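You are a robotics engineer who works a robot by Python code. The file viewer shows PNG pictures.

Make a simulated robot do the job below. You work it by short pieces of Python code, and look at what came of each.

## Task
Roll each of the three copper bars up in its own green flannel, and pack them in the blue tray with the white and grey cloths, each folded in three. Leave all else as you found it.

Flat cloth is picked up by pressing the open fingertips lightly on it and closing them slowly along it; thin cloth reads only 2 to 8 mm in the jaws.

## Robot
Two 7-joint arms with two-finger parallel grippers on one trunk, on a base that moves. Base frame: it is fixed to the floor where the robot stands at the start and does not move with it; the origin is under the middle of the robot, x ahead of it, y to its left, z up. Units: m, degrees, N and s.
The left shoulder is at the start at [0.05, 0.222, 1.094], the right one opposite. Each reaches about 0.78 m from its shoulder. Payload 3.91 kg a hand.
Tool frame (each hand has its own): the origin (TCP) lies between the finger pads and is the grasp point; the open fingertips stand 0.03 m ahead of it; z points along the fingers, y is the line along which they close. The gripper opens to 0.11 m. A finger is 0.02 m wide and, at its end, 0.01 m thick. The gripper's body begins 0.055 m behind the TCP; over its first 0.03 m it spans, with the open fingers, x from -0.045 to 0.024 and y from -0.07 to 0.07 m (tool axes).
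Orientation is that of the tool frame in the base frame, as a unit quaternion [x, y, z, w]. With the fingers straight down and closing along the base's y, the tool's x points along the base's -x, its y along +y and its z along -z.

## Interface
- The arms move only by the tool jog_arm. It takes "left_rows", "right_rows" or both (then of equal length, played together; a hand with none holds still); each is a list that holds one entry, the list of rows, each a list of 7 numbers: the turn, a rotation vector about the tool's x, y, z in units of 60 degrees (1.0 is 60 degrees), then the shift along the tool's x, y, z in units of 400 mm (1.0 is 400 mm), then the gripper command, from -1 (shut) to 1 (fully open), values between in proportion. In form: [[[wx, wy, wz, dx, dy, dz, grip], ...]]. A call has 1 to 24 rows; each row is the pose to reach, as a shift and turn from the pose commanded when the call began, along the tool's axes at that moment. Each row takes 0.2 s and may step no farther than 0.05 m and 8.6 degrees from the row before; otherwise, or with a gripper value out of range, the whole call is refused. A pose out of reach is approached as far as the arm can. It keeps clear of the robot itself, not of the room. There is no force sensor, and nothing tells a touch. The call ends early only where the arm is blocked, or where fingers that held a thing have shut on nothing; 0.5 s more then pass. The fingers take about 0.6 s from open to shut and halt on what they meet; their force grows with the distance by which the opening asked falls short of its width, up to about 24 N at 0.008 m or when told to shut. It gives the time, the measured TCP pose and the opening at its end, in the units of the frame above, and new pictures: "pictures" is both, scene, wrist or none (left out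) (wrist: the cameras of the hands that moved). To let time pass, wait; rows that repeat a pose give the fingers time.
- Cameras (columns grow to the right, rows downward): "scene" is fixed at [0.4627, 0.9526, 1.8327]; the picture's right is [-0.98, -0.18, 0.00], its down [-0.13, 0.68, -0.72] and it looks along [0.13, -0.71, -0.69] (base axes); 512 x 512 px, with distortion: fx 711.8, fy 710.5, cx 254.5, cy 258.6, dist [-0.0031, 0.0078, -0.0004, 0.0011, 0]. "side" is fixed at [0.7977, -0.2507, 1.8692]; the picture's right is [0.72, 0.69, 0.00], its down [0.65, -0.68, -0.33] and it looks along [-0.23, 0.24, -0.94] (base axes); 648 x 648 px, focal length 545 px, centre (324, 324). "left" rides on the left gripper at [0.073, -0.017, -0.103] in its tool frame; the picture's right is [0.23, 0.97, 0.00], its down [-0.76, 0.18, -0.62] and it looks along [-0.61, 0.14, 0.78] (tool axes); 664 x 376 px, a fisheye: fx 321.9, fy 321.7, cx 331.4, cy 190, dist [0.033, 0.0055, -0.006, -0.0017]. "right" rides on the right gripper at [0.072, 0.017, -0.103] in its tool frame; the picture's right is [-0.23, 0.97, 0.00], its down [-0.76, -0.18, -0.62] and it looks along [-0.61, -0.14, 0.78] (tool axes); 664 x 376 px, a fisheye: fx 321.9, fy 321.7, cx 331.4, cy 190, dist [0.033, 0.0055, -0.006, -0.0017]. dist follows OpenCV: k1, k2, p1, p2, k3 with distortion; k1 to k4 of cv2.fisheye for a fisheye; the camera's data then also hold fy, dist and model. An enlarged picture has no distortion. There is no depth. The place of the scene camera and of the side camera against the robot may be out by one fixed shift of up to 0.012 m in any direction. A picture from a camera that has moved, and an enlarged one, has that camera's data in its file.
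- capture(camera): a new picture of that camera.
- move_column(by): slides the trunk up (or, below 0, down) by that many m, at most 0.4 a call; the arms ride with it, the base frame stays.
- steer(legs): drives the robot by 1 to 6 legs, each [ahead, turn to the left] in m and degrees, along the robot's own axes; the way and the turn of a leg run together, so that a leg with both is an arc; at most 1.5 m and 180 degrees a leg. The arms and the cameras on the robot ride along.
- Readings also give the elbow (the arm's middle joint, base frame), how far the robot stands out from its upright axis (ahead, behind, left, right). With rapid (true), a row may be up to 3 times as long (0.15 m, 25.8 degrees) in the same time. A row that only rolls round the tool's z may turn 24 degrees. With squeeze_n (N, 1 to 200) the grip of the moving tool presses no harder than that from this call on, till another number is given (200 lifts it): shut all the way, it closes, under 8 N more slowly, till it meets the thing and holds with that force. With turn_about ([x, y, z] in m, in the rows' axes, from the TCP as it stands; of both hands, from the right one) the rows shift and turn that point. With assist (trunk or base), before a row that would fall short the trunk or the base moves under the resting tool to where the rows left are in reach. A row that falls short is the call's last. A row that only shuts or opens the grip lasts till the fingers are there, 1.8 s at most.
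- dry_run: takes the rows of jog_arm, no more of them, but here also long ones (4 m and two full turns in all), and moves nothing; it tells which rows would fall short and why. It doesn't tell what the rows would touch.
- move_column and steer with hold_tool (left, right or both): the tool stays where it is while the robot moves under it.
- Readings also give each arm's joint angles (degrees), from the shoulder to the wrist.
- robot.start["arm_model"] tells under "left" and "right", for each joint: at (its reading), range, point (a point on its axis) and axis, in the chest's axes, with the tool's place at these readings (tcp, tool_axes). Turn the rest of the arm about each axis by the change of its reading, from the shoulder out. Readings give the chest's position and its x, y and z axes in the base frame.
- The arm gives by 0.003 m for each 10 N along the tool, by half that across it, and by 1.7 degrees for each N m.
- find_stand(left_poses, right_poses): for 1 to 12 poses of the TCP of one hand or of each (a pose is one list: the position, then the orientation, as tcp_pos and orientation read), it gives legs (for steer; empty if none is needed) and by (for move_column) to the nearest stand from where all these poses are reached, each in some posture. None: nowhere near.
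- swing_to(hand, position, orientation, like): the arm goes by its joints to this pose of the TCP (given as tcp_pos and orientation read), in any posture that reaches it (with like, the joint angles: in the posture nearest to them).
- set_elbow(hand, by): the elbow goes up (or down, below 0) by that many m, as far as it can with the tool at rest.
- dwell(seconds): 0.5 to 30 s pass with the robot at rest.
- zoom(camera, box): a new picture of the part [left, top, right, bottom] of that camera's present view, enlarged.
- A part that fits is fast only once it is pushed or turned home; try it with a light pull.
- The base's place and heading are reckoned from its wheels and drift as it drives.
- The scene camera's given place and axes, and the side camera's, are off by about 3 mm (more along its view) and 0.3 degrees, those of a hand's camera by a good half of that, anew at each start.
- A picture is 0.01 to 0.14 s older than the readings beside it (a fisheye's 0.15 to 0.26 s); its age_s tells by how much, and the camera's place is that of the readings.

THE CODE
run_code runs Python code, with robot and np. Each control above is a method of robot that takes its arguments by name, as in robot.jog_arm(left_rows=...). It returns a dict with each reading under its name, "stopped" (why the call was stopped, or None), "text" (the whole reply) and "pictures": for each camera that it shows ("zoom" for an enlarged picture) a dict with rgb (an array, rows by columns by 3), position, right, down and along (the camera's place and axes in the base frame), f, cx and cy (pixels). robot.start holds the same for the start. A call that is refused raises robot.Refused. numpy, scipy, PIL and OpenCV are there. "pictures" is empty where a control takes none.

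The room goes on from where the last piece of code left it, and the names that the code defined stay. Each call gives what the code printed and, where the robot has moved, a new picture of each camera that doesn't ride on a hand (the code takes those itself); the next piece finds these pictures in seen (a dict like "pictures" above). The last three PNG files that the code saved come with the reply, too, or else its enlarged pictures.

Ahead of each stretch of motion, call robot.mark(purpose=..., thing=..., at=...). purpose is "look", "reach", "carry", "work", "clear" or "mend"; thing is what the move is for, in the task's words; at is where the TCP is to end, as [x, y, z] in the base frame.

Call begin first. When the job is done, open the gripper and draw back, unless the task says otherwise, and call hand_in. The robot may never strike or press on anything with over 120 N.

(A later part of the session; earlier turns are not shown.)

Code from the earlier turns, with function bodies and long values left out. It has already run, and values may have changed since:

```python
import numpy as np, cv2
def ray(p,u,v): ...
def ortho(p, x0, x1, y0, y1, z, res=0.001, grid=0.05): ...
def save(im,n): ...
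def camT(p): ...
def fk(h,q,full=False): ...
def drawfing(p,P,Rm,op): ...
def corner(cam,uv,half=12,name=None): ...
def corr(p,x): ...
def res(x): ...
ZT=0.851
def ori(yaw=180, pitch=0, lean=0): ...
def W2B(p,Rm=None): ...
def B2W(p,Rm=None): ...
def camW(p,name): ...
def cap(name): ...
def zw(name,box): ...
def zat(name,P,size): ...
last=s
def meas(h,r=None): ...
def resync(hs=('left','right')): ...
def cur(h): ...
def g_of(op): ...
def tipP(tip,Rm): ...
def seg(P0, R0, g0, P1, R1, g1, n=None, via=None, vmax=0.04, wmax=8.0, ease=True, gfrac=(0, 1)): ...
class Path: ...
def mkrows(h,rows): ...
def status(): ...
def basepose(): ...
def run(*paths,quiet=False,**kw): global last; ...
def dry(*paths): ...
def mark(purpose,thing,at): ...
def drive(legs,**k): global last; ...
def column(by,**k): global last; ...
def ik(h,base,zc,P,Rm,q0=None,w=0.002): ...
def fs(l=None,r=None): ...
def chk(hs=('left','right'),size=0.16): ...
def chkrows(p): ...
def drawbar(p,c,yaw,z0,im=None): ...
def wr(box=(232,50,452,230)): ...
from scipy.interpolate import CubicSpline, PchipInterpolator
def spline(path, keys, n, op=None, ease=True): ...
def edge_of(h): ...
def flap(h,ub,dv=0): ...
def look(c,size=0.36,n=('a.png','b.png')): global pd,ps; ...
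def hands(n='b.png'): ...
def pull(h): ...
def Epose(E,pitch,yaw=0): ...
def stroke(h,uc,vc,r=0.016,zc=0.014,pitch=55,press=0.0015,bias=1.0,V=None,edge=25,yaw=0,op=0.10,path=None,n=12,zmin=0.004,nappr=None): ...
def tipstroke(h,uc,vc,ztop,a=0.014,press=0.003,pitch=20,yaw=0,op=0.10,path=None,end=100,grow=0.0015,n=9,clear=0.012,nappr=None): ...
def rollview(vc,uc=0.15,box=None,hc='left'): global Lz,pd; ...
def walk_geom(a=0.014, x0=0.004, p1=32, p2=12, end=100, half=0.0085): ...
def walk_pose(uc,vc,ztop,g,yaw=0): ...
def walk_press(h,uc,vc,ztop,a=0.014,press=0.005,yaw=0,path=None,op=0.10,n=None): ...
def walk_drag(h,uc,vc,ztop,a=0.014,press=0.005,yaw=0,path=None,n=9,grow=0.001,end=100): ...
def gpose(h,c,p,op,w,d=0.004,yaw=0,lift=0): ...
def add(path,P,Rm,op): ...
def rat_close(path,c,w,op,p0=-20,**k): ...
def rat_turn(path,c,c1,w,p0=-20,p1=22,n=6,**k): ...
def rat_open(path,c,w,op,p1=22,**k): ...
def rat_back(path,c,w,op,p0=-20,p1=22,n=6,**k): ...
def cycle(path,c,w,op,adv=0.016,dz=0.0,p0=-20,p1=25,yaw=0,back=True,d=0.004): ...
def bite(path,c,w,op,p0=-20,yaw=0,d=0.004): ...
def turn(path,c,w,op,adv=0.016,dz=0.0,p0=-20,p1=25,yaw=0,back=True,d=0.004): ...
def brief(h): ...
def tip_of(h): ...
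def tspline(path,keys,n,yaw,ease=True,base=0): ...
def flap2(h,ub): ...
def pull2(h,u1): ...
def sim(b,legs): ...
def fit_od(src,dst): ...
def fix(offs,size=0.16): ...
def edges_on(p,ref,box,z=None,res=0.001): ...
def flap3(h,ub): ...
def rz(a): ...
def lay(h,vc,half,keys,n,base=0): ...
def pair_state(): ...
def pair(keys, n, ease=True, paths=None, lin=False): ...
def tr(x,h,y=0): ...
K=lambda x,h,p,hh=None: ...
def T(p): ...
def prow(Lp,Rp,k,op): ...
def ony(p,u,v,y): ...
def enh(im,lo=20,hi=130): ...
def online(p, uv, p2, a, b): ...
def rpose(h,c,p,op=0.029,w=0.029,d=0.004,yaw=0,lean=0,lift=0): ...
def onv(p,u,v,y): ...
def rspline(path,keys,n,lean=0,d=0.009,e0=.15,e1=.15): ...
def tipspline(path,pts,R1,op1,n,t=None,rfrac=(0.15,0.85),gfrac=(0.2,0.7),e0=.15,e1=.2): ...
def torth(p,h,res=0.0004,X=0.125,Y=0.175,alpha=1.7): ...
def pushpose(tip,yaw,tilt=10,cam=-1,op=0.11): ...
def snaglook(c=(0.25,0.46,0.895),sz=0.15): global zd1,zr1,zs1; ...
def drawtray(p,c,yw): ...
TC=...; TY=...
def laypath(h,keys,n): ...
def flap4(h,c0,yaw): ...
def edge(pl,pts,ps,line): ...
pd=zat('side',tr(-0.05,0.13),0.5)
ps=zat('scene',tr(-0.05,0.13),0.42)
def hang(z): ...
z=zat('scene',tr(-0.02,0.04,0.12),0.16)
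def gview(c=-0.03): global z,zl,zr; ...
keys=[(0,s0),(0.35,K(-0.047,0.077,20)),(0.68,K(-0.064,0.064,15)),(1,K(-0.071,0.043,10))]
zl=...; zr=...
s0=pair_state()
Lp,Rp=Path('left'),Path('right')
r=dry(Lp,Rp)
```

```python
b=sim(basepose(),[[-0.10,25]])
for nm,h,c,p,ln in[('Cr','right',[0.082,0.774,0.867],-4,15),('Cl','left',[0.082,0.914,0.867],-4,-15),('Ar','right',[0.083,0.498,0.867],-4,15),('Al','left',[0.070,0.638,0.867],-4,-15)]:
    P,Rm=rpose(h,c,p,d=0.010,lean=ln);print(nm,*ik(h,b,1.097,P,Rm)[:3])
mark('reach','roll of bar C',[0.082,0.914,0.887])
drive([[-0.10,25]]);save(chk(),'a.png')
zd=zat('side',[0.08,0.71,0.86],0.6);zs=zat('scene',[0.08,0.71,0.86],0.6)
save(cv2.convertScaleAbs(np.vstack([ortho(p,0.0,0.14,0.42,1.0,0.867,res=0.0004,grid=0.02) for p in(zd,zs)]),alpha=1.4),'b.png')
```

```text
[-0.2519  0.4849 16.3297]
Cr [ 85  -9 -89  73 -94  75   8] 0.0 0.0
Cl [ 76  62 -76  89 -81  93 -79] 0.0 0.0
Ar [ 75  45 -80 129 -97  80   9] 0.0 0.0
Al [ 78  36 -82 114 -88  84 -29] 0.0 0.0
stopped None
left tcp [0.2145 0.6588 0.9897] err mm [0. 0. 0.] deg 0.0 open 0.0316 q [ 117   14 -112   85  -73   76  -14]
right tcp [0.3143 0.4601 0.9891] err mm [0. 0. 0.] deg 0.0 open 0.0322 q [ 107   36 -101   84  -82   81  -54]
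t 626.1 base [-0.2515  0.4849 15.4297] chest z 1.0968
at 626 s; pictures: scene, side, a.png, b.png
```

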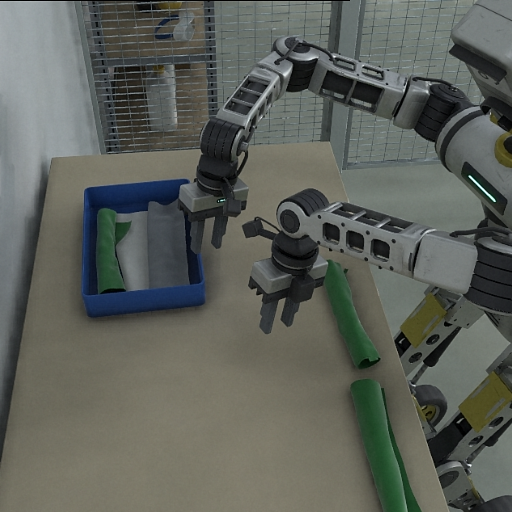

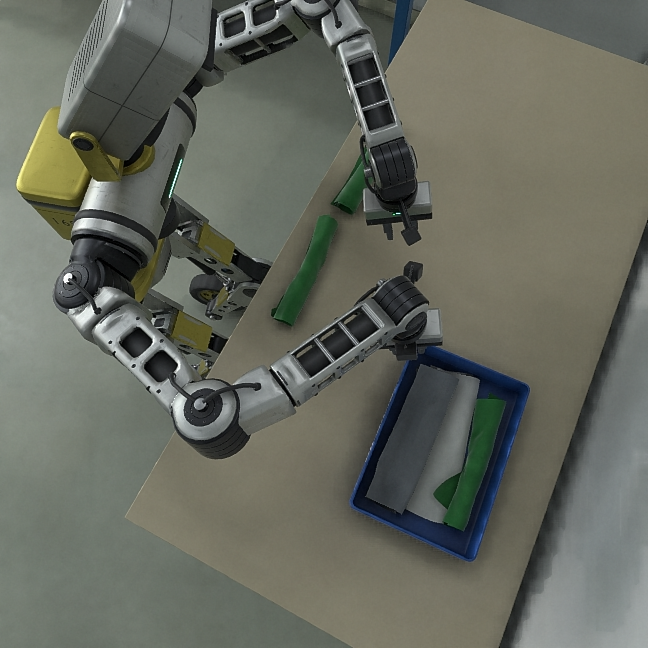

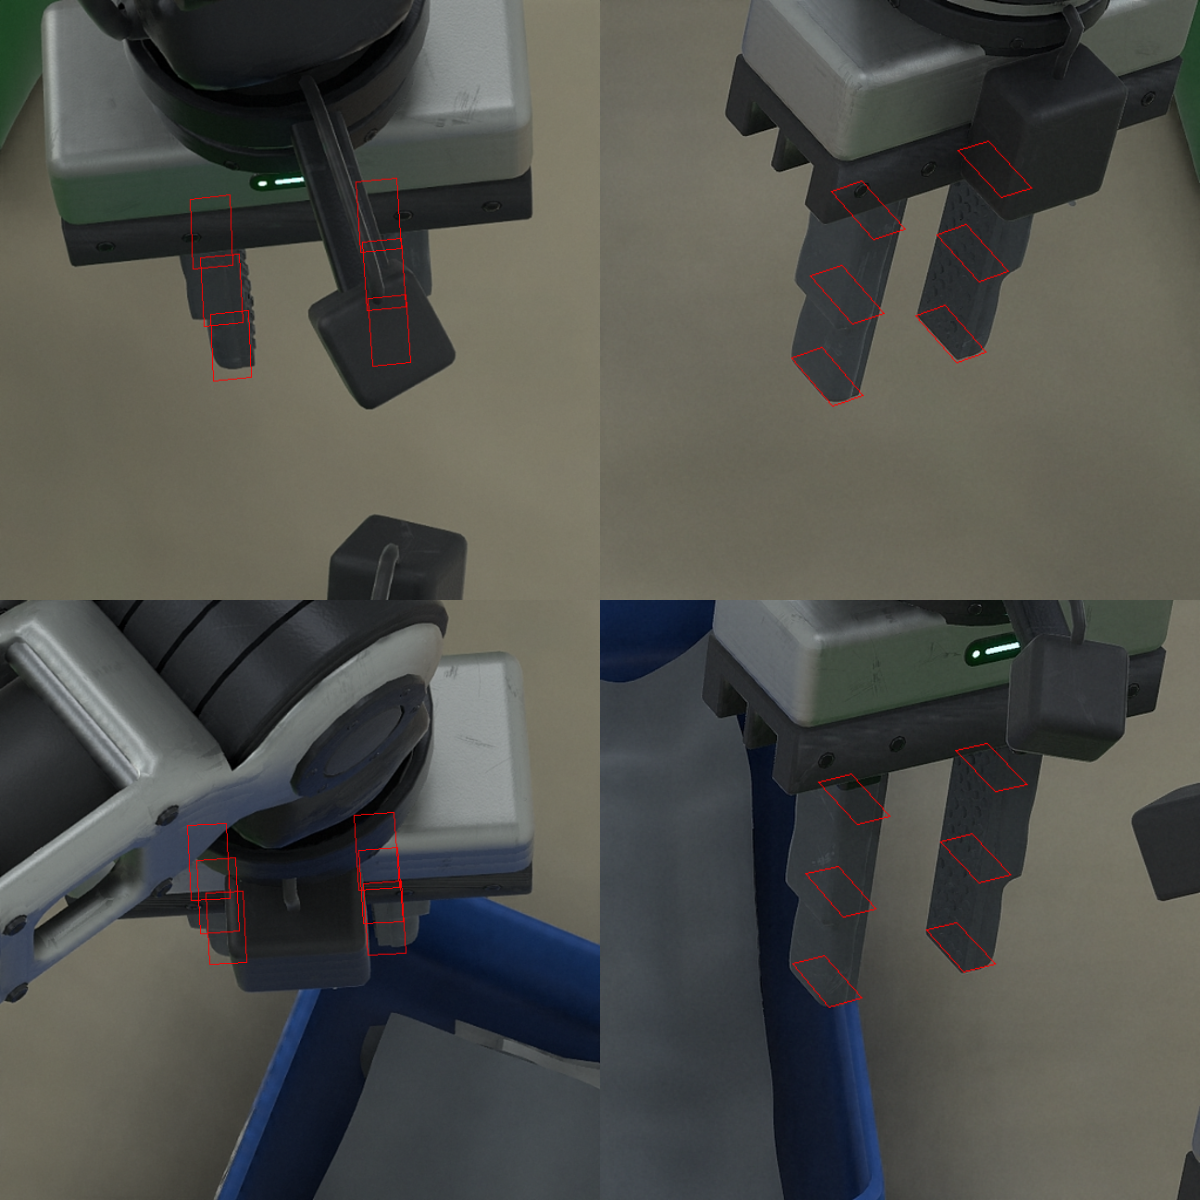

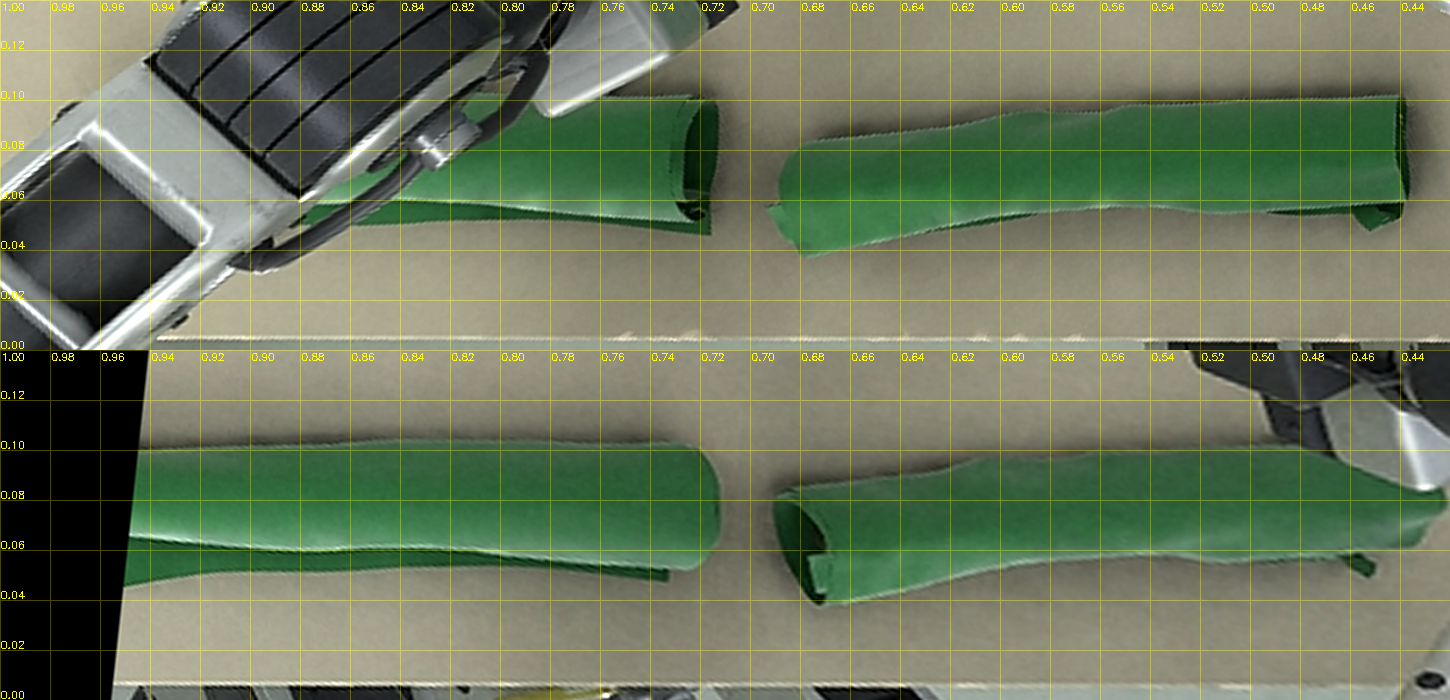

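```python
SEP=0.068;LN=14;DD=0.0105
def rp2(h,c,p,yaw,op=0.029,lift=0):
    sg=1 if h=='left' else -1;l=rz(yaw)@np.array([0,1.,0])
    return rpose(h,np.array(c,float)+sg*SEP*l,p,op=op,d=DD,yaw=yaw,lean=-sg*LN,lift=lift)
def carry2(keys,n,paths=None,e0=.15,e1=.15):
    Lp,Rp=paths or (Path('left'),Path('right'))
    t=np.array([k[0] for k in keys]);f=PchipInterpolator(t,np.array([np.r_[k[1],k[2],k[3]] for k in keys],float))
    for i in range(1,n+1):
        x=i/n;v_=1/(1-e0/2-e1/2);x=v_*x*x/(2*e0) if x<e0 else (1-v_*(1-x)**2/(2*e1) if x>1-e1 else v_*(x-e0/2));v=f(x)
        for p in(Lp,Rp):
            P,Rm=rp2(p.h,v[:3],v[3],v[4]);p.rows.append((P,Rm,p.g));p.P,p.R=P,Rm
    return Lp,Rp
def rstate():
    a=[cur(h)[0]-(DD-0.03)*cur(h)[1][:,2] for h in('left','right')];d=a[0]-a[1];yaw=np.degrees(np.arctan2(-d[0],d[1]))
    z=rz(-yaw)@cur('left')[1][:,2];return (a[0]+a[1])/2,np.degrees(np.arctan2(z[0],-z[2])),yaw,np.linalg.norm(d)/2
cC=np.array([0.0825,0.844,0.867]);PP=-4
paths=[]
for h in('left','right'):
    P,Rm=rp2(h,cC,PP,0,op=0.058,lift=0.045);p=Path(h)
    p.to(P,Rm,op=0.058,via=[(p.P+P)/2+[0.02,0,0.03]],n=13);paths.append(p)
Lp,Rp=paths
print(chkrows(Lp),chkrows(Rp),[round(np.linalg.norm(a[0]+0.073*a[1][:,0]-0.103*a[1][:,2]-(b[0]+0.073*b[1][:,0]-0.103*b[1][:,2])),3) for a,b in zip(Lp.rows,Rp.rows)]);r=dry(Lp,Rp)
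if 'every row' in r['text']:
    run(Lp,Rp)
    save(cv2.convertScaleAbs(np.vstack([drawbar(cap(h),cC,0,0.855) for h in('left','right')]),alpha=1.3),'b.png');look(cC,0.36)
```

```text
(np.float64(0.029), np.float64(3.3)) (np.float64(0.038), np.float64(3.2)) [np.float64(0.076), np.float64(0.073), np.float64(0.07), np.float64(0.066), np.float64(0.063), np.float64(0.06), np.float64(0.058), np.float64(0.056), np.float64(0.055), np.float64(0.054), np.float64(0.054), np.float64(0.054), np.float64(0.054)]
dry 13 rows: every row is in reach
left tcp [0.0844 0.9165 0.9323] err mm [ 0.6 -0.2  0.4] deg 0.4 open 0.0586 q [ 111   62 -115   91  -66   85  -80]
right tcp [0.0839 0.7712 0.9317] err mm [ 0.  -0.  -0.2] deg 0.1 open 0.0592 q [ 99 -12 -97  70 -76  70   6]
t 630.1 base [-0.2518  0.4848 15.4297] chest z 1.096
at 630 s; pictures: scene, side, b.png, a.png
```

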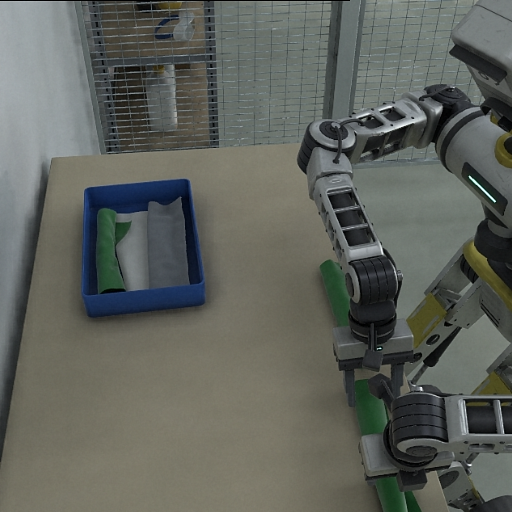

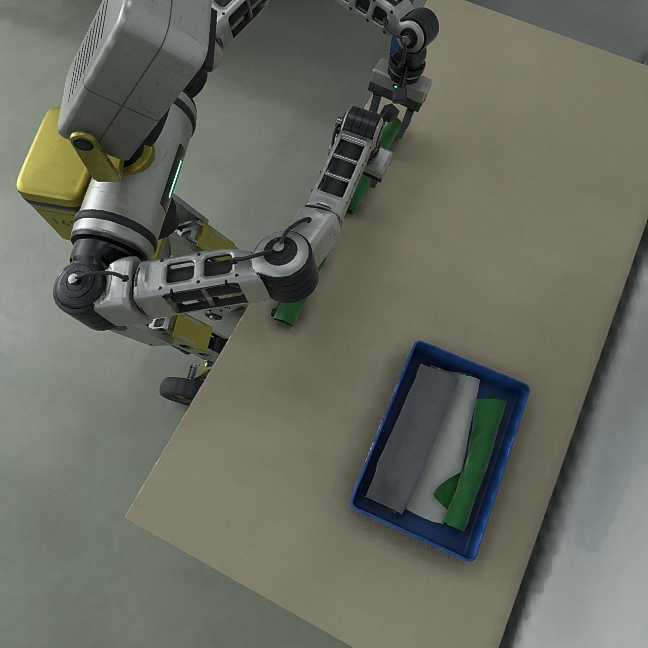

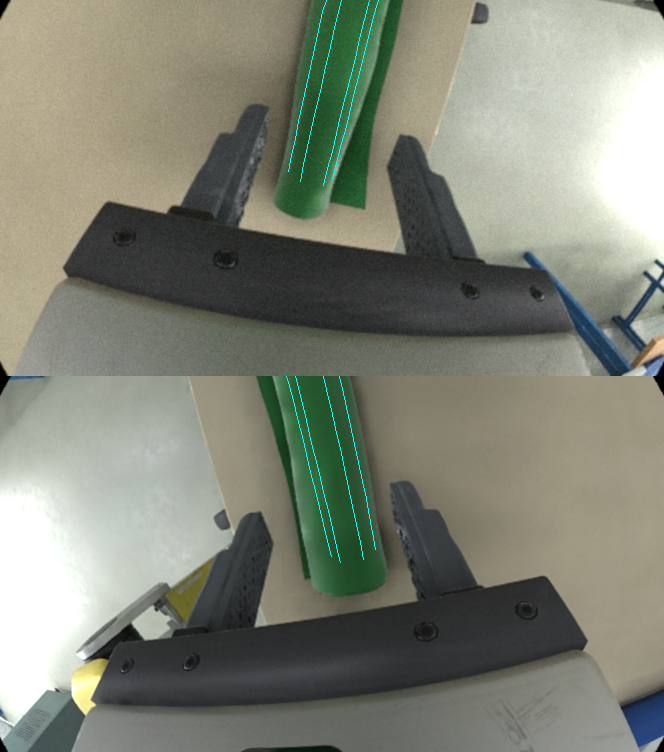

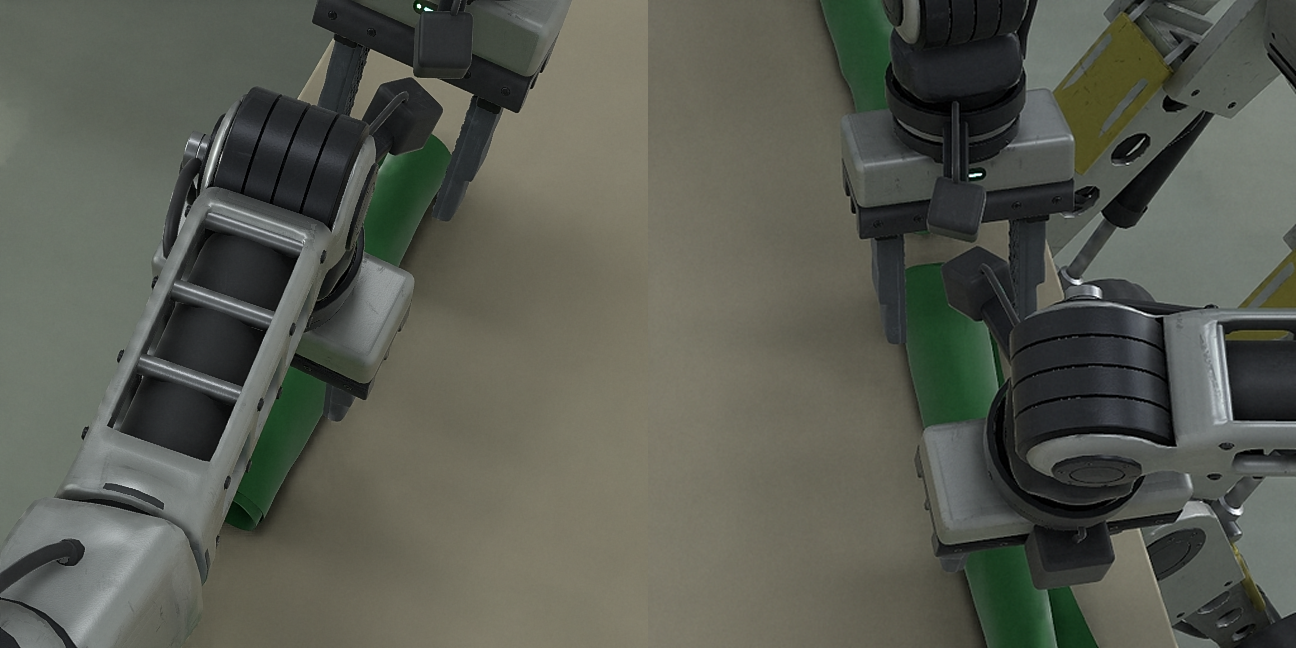

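```python
def grab2(c,pp,yaw,op0):
    Lp,Rp=Path('left'),Path('right')
    for p in(Lp,Rp):
        p.to(*rp2(p.h,c,pp,yaw,op=op0),n=5)
        for o,oc in((0.046,0.046),(0.036,0.036),(0.029,0.029),(0.029,0)): add(p,*rp2(p.h,c,pp,yaw,op=o),oc)
        p.hold(1)
    return Lp,Rp
Lp,Rp=grab2(cC,PP,0,0.058);r=dry(Lp,Rp)
if 'every row' in r['text']:
    run(Lp,Rp,quiet=True);brief('left');brief('right');a=wr((200,20,460,240))
    if all(0.024<last[h+'_opening']<0.034 for h in('left','right')):
        mark('carry','roll of bar C',tr(0.012,0.05,0.07))
        Lp,Rp=carry2([(0,cC,PP,0),(1,cC+[0.012,0,0.045],PP+2,0)],6,e0=0.4,e1=0.3);run(Lp,Rp,quiet=True);brief('left');brief('right')
        save(cv2.convertScaleAbs(np.vstack([a,wr((200,20,460,240))]),alpha=1.3),'b.png');look(cC+[0,0,0.04],0.36)
```

```text
dry 10 rows: every row is in reach
left open 0.0307 err [ 0.3 -0.1  0.5] q [ 106   61 -116   91  -68   79  -81]
right open 0.0313 err [-0.2  0.1  0.3] q [  94  -12 -101   70  -80   66    6]
left open 0.0307 err [ 0.3  0.4 -0. ] q [ 109   61 -113   90  -67   84  -80]
right open 0.0313 err [ 0.1  0.6 -0.4] q [100 -12 -99  69 -76  69   5]
at 639 s; pictures: scene, side, b.png, a.png
```

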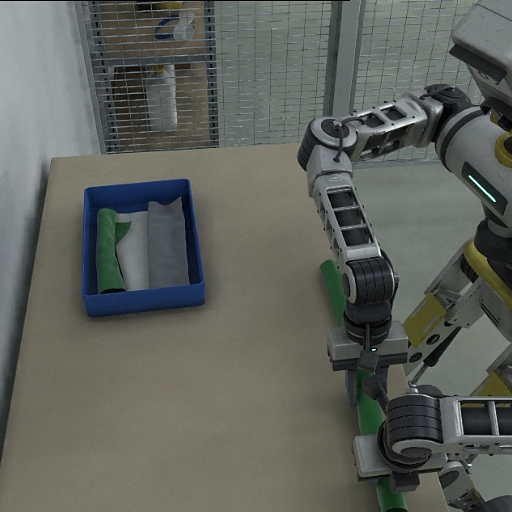

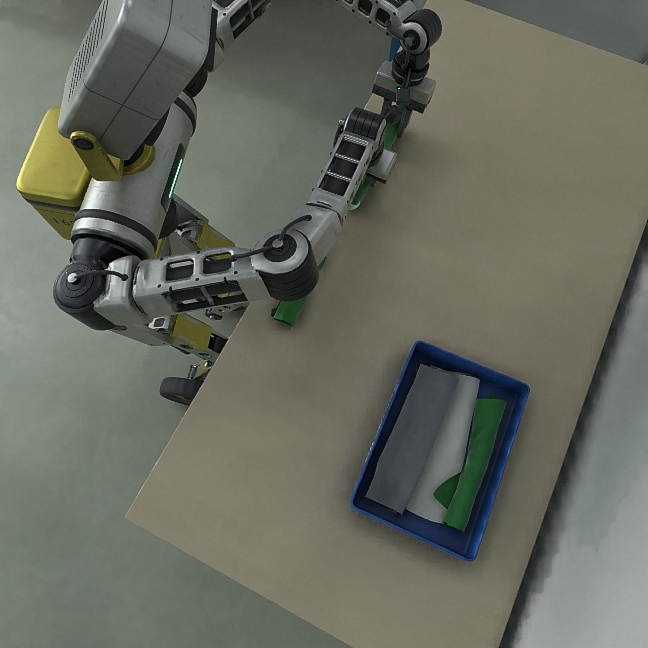

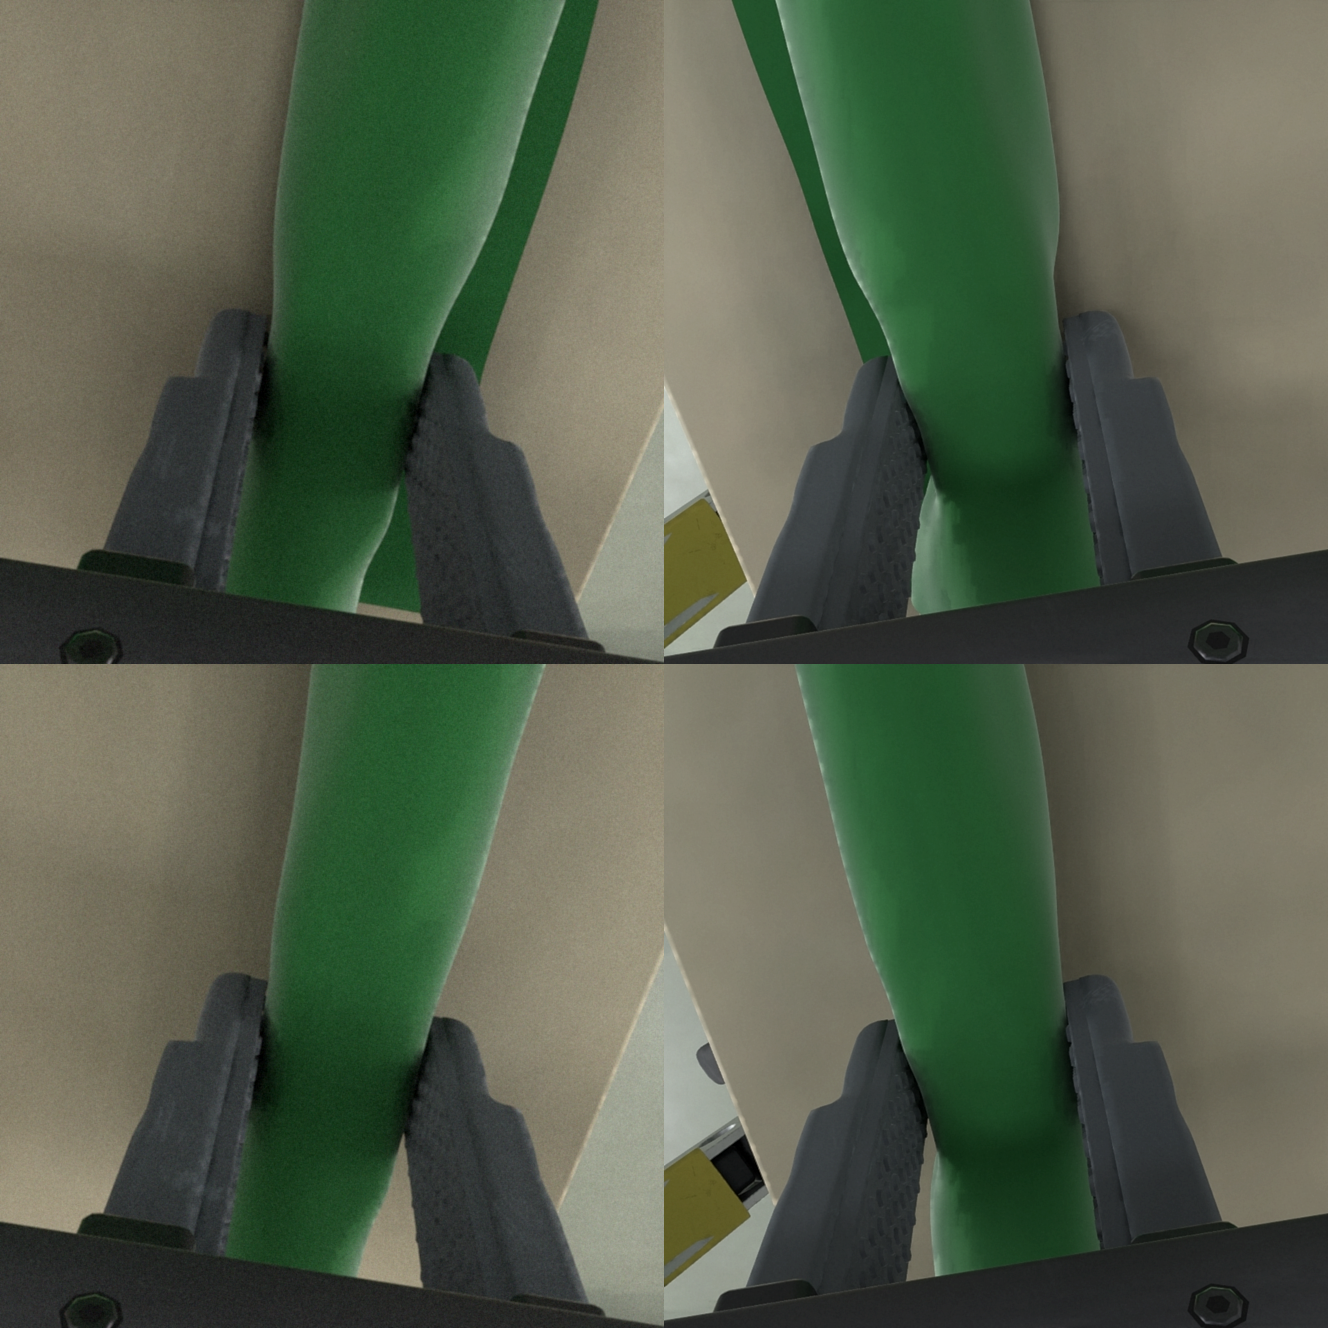

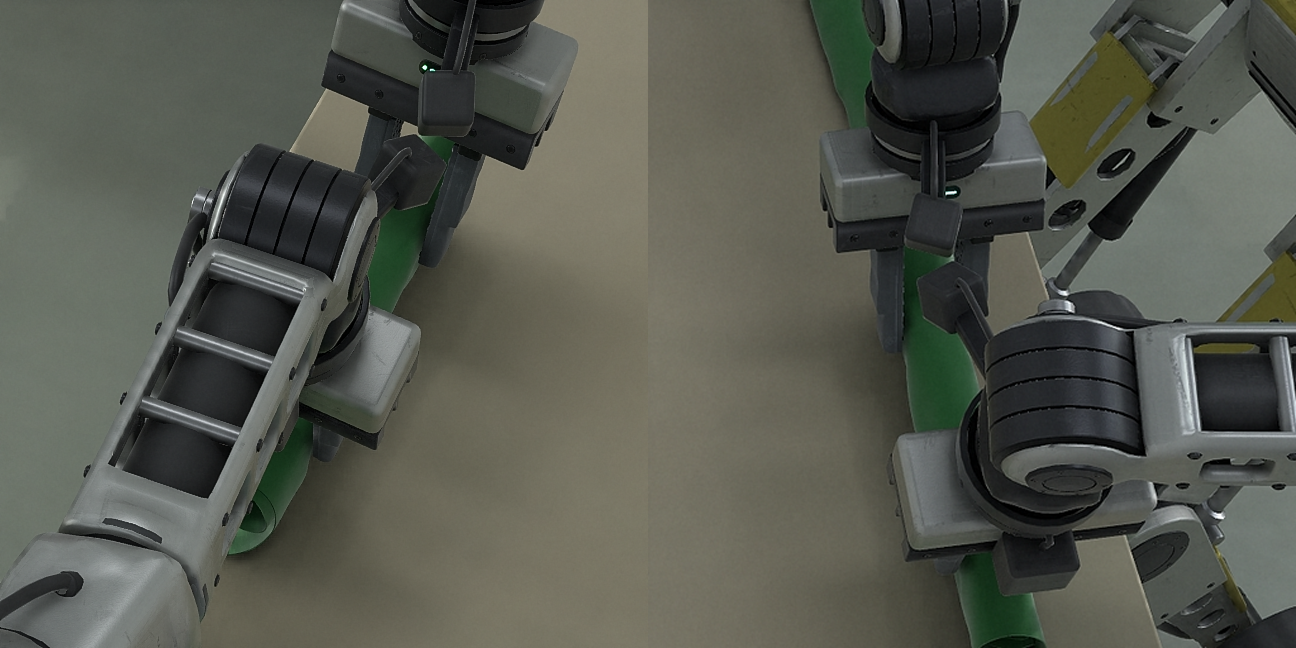

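```python
c,p,y,hs=rstate();print(c,p,y,hs)
Lp,Rp=carry2([(0,c,p,y),(0.45,[0.185,0.735,ZT+0.125],2,10),(1,[0.266,0.553,ZT+0.158],6,25.4)],18,e0=0.25,e1=0.25)
print(chkrows(Lp),chkrows(Rp));r=dry(Lp,Rp)
if 'every row' in r['text']:
    run(Lp,Rp);a=wr((200,20,460,240))
    save(cv2.convertScaleAbs(a,alpha=1.3),'b.png');look([0.266,0.553,ZT+0.12],0.40)
```

```text
[0.0945 0.844  0.912 ] -2.0000000000000053 1.753982361101204e-14 0.068
(np.float64(0.028), np.float64(2.2)) (np.float64(0.028), np.float64(2.2))
dry 18 rows: every row is in reach
left tcp [0.2336 0.6178 1.0276] err mm [ 0.6 -0.1 -0.2] deg 0.1 open 0.0307 q [ 117   14 -108   79  -62   70  -22]
right tcp [0.2959 0.4864 1.028 ] err mm [ 0.5 -0.   0.2] deg 0.4 open 0.0313 q [105  35 -92  78 -71  87 -56]
t 643.5 base [-0.2518  0.4848 15.4297] chest z 1.0968
at 643 s; pictures: scene, side, b.png, a.png
```

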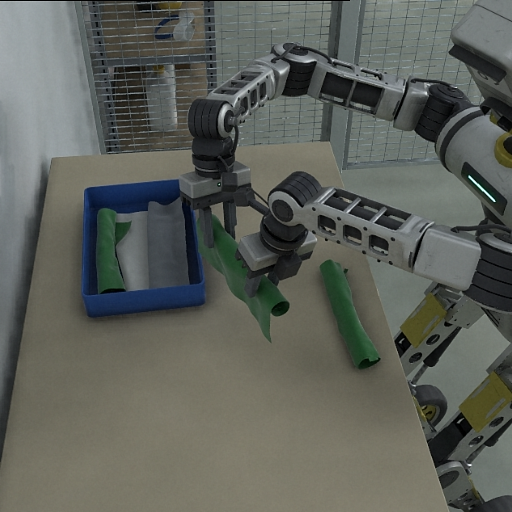

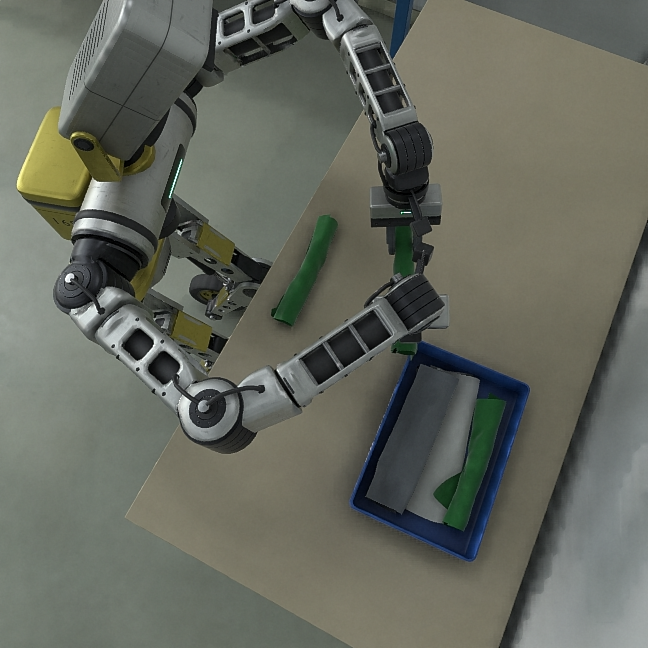

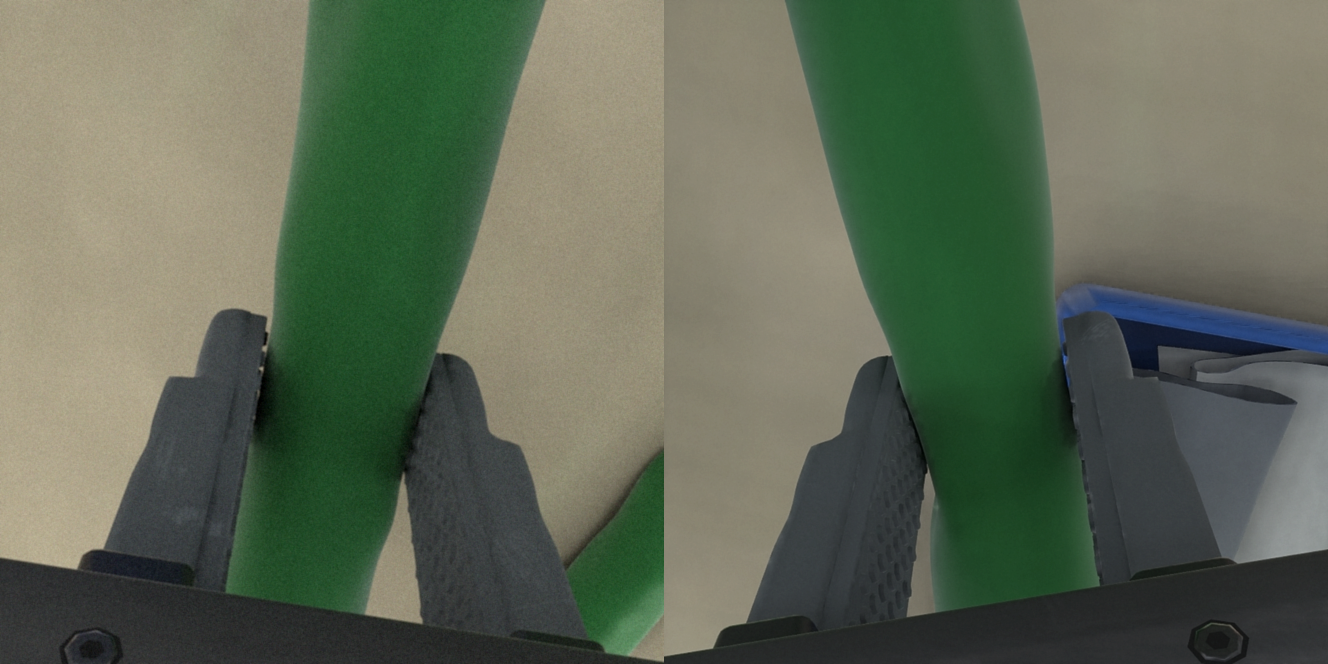

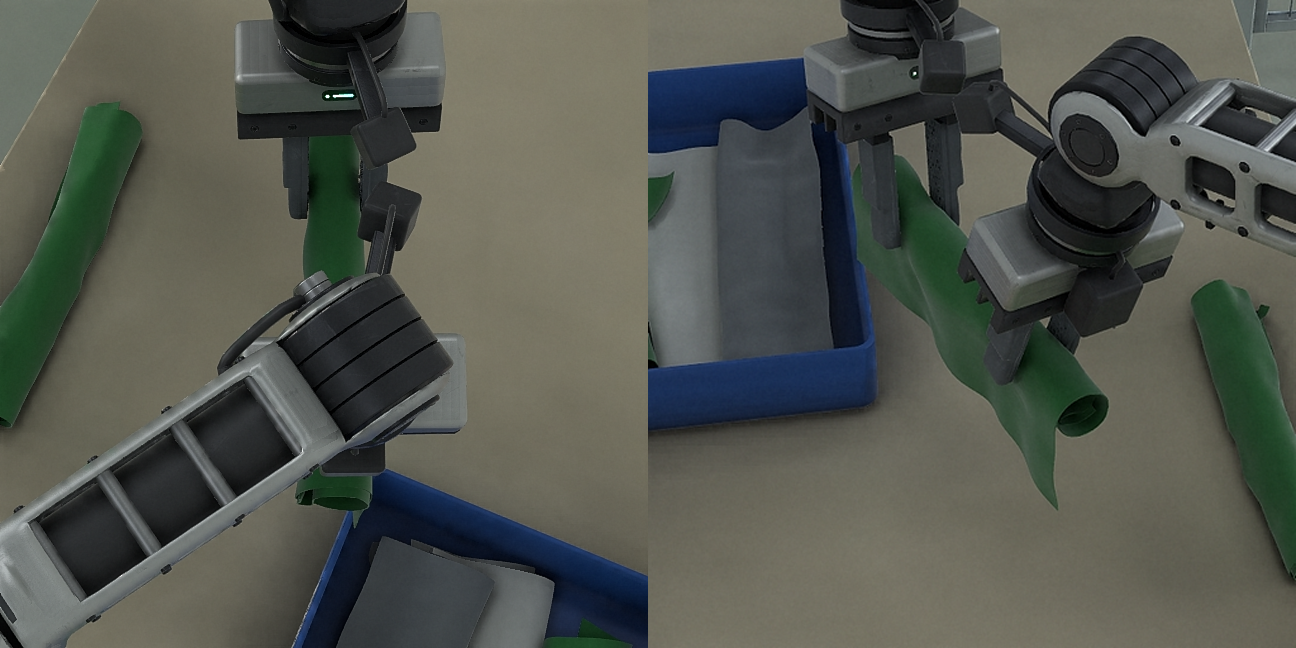

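```python
c,p,y,hs=rstate();f=rz(y)@np.array([1.,0,0]);k=512/648
for px in((1057,510),(950,372),(860,260)):
    o,d=ray(ps,(px[0]-648)*k,px[1]*k)
    for off in(0.012,0.02):
        P=o+d*((c+off*f-o)@f)/(d@f);print(px,off,np.round(rz(-y)@(P-c),3),round(P[2],3))
```

```text
(1057, 510) 0.012 [ 0.012  0.116 -0.088] 0.921
(1057, 510) 0.02 [ 0.02   0.128 -0.071] 0.938
(950, 372) 0.012 [ 0.012 -0.01  -0.082] 0.927
(950, 372) 0.02 [ 0.02   0.004 -0.065] 0.944
(860, 260) 0.012 [ 0.012 -0.129 -0.08 ] 0.929
(860, 260) 0.02 [ 0.02  -0.113 -0.063] 0.946
at 643 s; pictures: none, as the robot has not moved
```

```python
drive([[0.105,-23]]);save(chk(),'a.png');c,p,y,hs=rstate();print(T(c),p,y,hs)
save(np.vstack([drawtray(cap(h),TC,TY) for h in('left','right')]),'b.png')
b=basepose()
for pp in(3,6,8):
    for h in('left','right'): print(pp,h,*ik(h,b,1.097,*rp2(h,tr(0.018,0.021,-0.002),pp,TY))[:3])
```

```text
stopped None
left tcp [0.3472 0.4291 1.0274] err mm [0. 0. 0.] deg 0.0 open 0.0307 q [ 117   14 -108   79  -62   70  -22]
right tcp [0.3539 0.2839 1.0276] err mm [0. 0. 0.] deg 0.0 open 0.0313 q [105  35 -92  77 -71  87 -57]
t 649.0 base [-0.1514  0.4911 -6.9703] chest z 1.0968
[-0.0897  0.0098  0.1537] 6.2239864519851364 2.533356656965619 0.06800461459387751
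3 left [ 87  -1 -86  34 -87  78 -47] 0.0 0.0
3 right [ 87   5 -83  17 -83  86 -88] 0.1 0.0
6 left [ 87   2 -86  41 -90  75 -43] 0.0 0.0
6 right [ 86  12 -83  32 -84  82 -82] 0.0 0.0
8 left [ 87   4 -87  45 -92  74 -41] 0.0 0.0
8 right [ 86  15 -83  37 -85  80 -79] 0.0 0.0
at 649 s; pictures: scene, side, a.png, b.png
```

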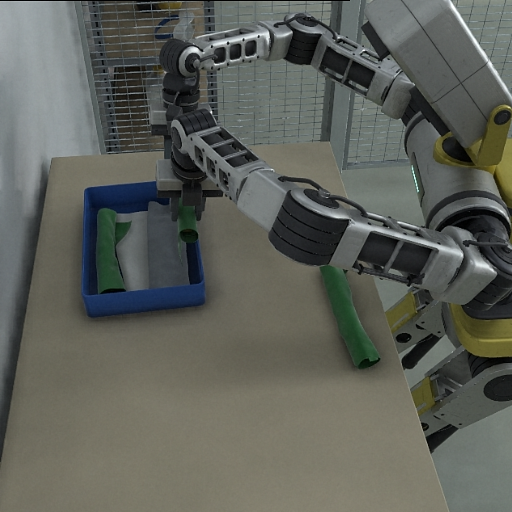

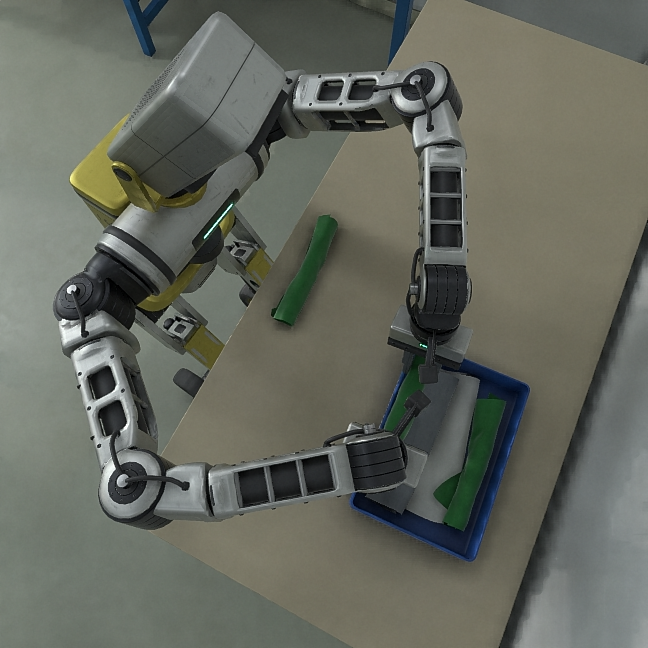

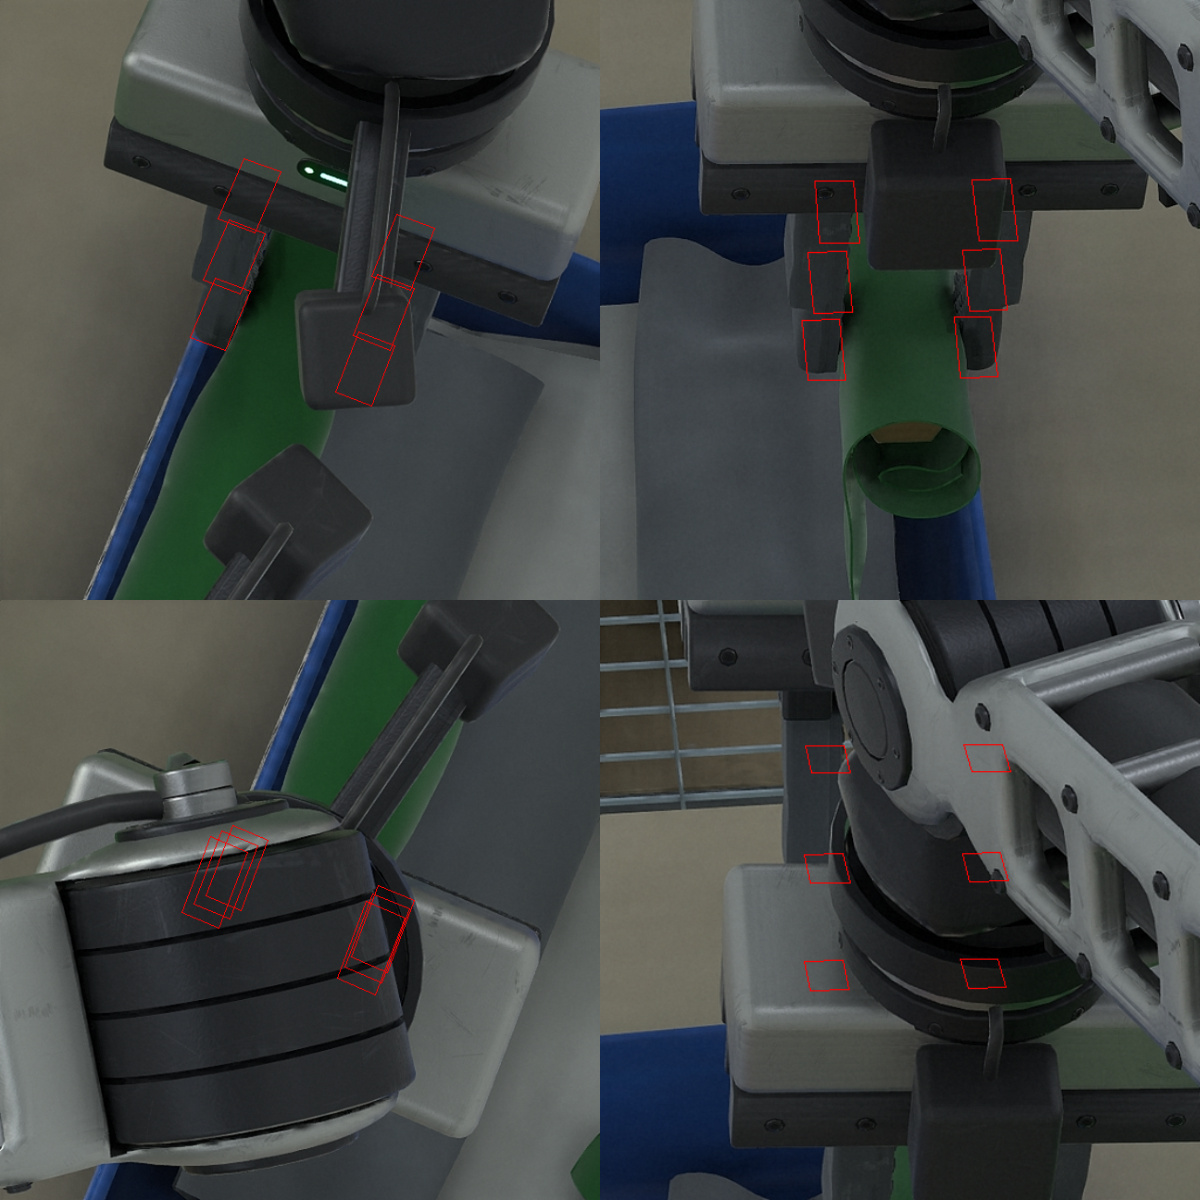

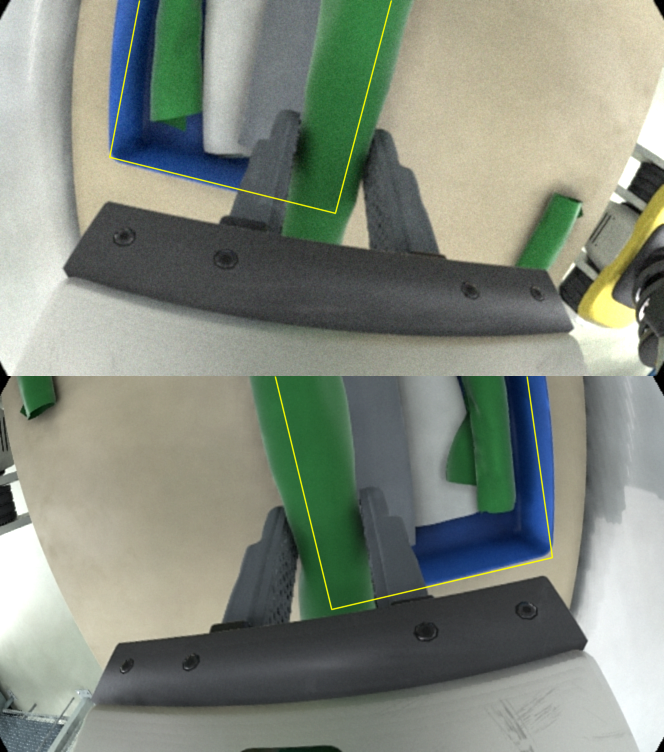

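```python
YC=0.005
Lp,Rp=carry2([(0,c,p,y),(0.33,tr(-0.060,0.098,YC),6,TY),(0.60,tr(-0.026,0.062,YC),6,TY),(0.84,tr(0.006,0.040,YC),6,TY),(1,tr(0.017,0.032,YC),6,TY)],17,e0=0.2,e1=0.25)
print(chkrows(Lp),chkrows(Rp));r=dry(Lp,Rp)
if 'every row' in r['text']:
    run(Lp,Rp);look(tr(0.01,0.03),0.40);save(cv2.convertScaleAbs(wr((170,0,490,260)),alpha=1.4),'b.png')
    z=zat('scene',tr(0.015,0.03,0.11),0.16);save(cv2.convertScaleAbs(cv2.resize(z['rgb'],(760,760),interpolation=cv2.INTER_CUBIC),alpha=1.8),'c.png')
```

```text
(np.float64(0.014), np.float64(0.5)) (np.float64(0.014), np.float64(0.7))
dry 17 rows: every row is in reach
left tcp [0.4534 0.4292 0.9065] err mm [-0.9  0.4  0.7] deg 0.3 open 0.0307 q [  97    2 -110   44  -66   67  -44]
right tcp [0.4602 0.2836 0.9059] err mm [-0.1  0.2  0.1] deg 0.4 open 0.0313 q [ 90  12 -93  33 -75  80 -81]
t 653.4 base [-0.1513  0.4911 -6.9703] chest z 1.0968
at 653 s; pictures: scene, side, a.png, b.png, c.png
```

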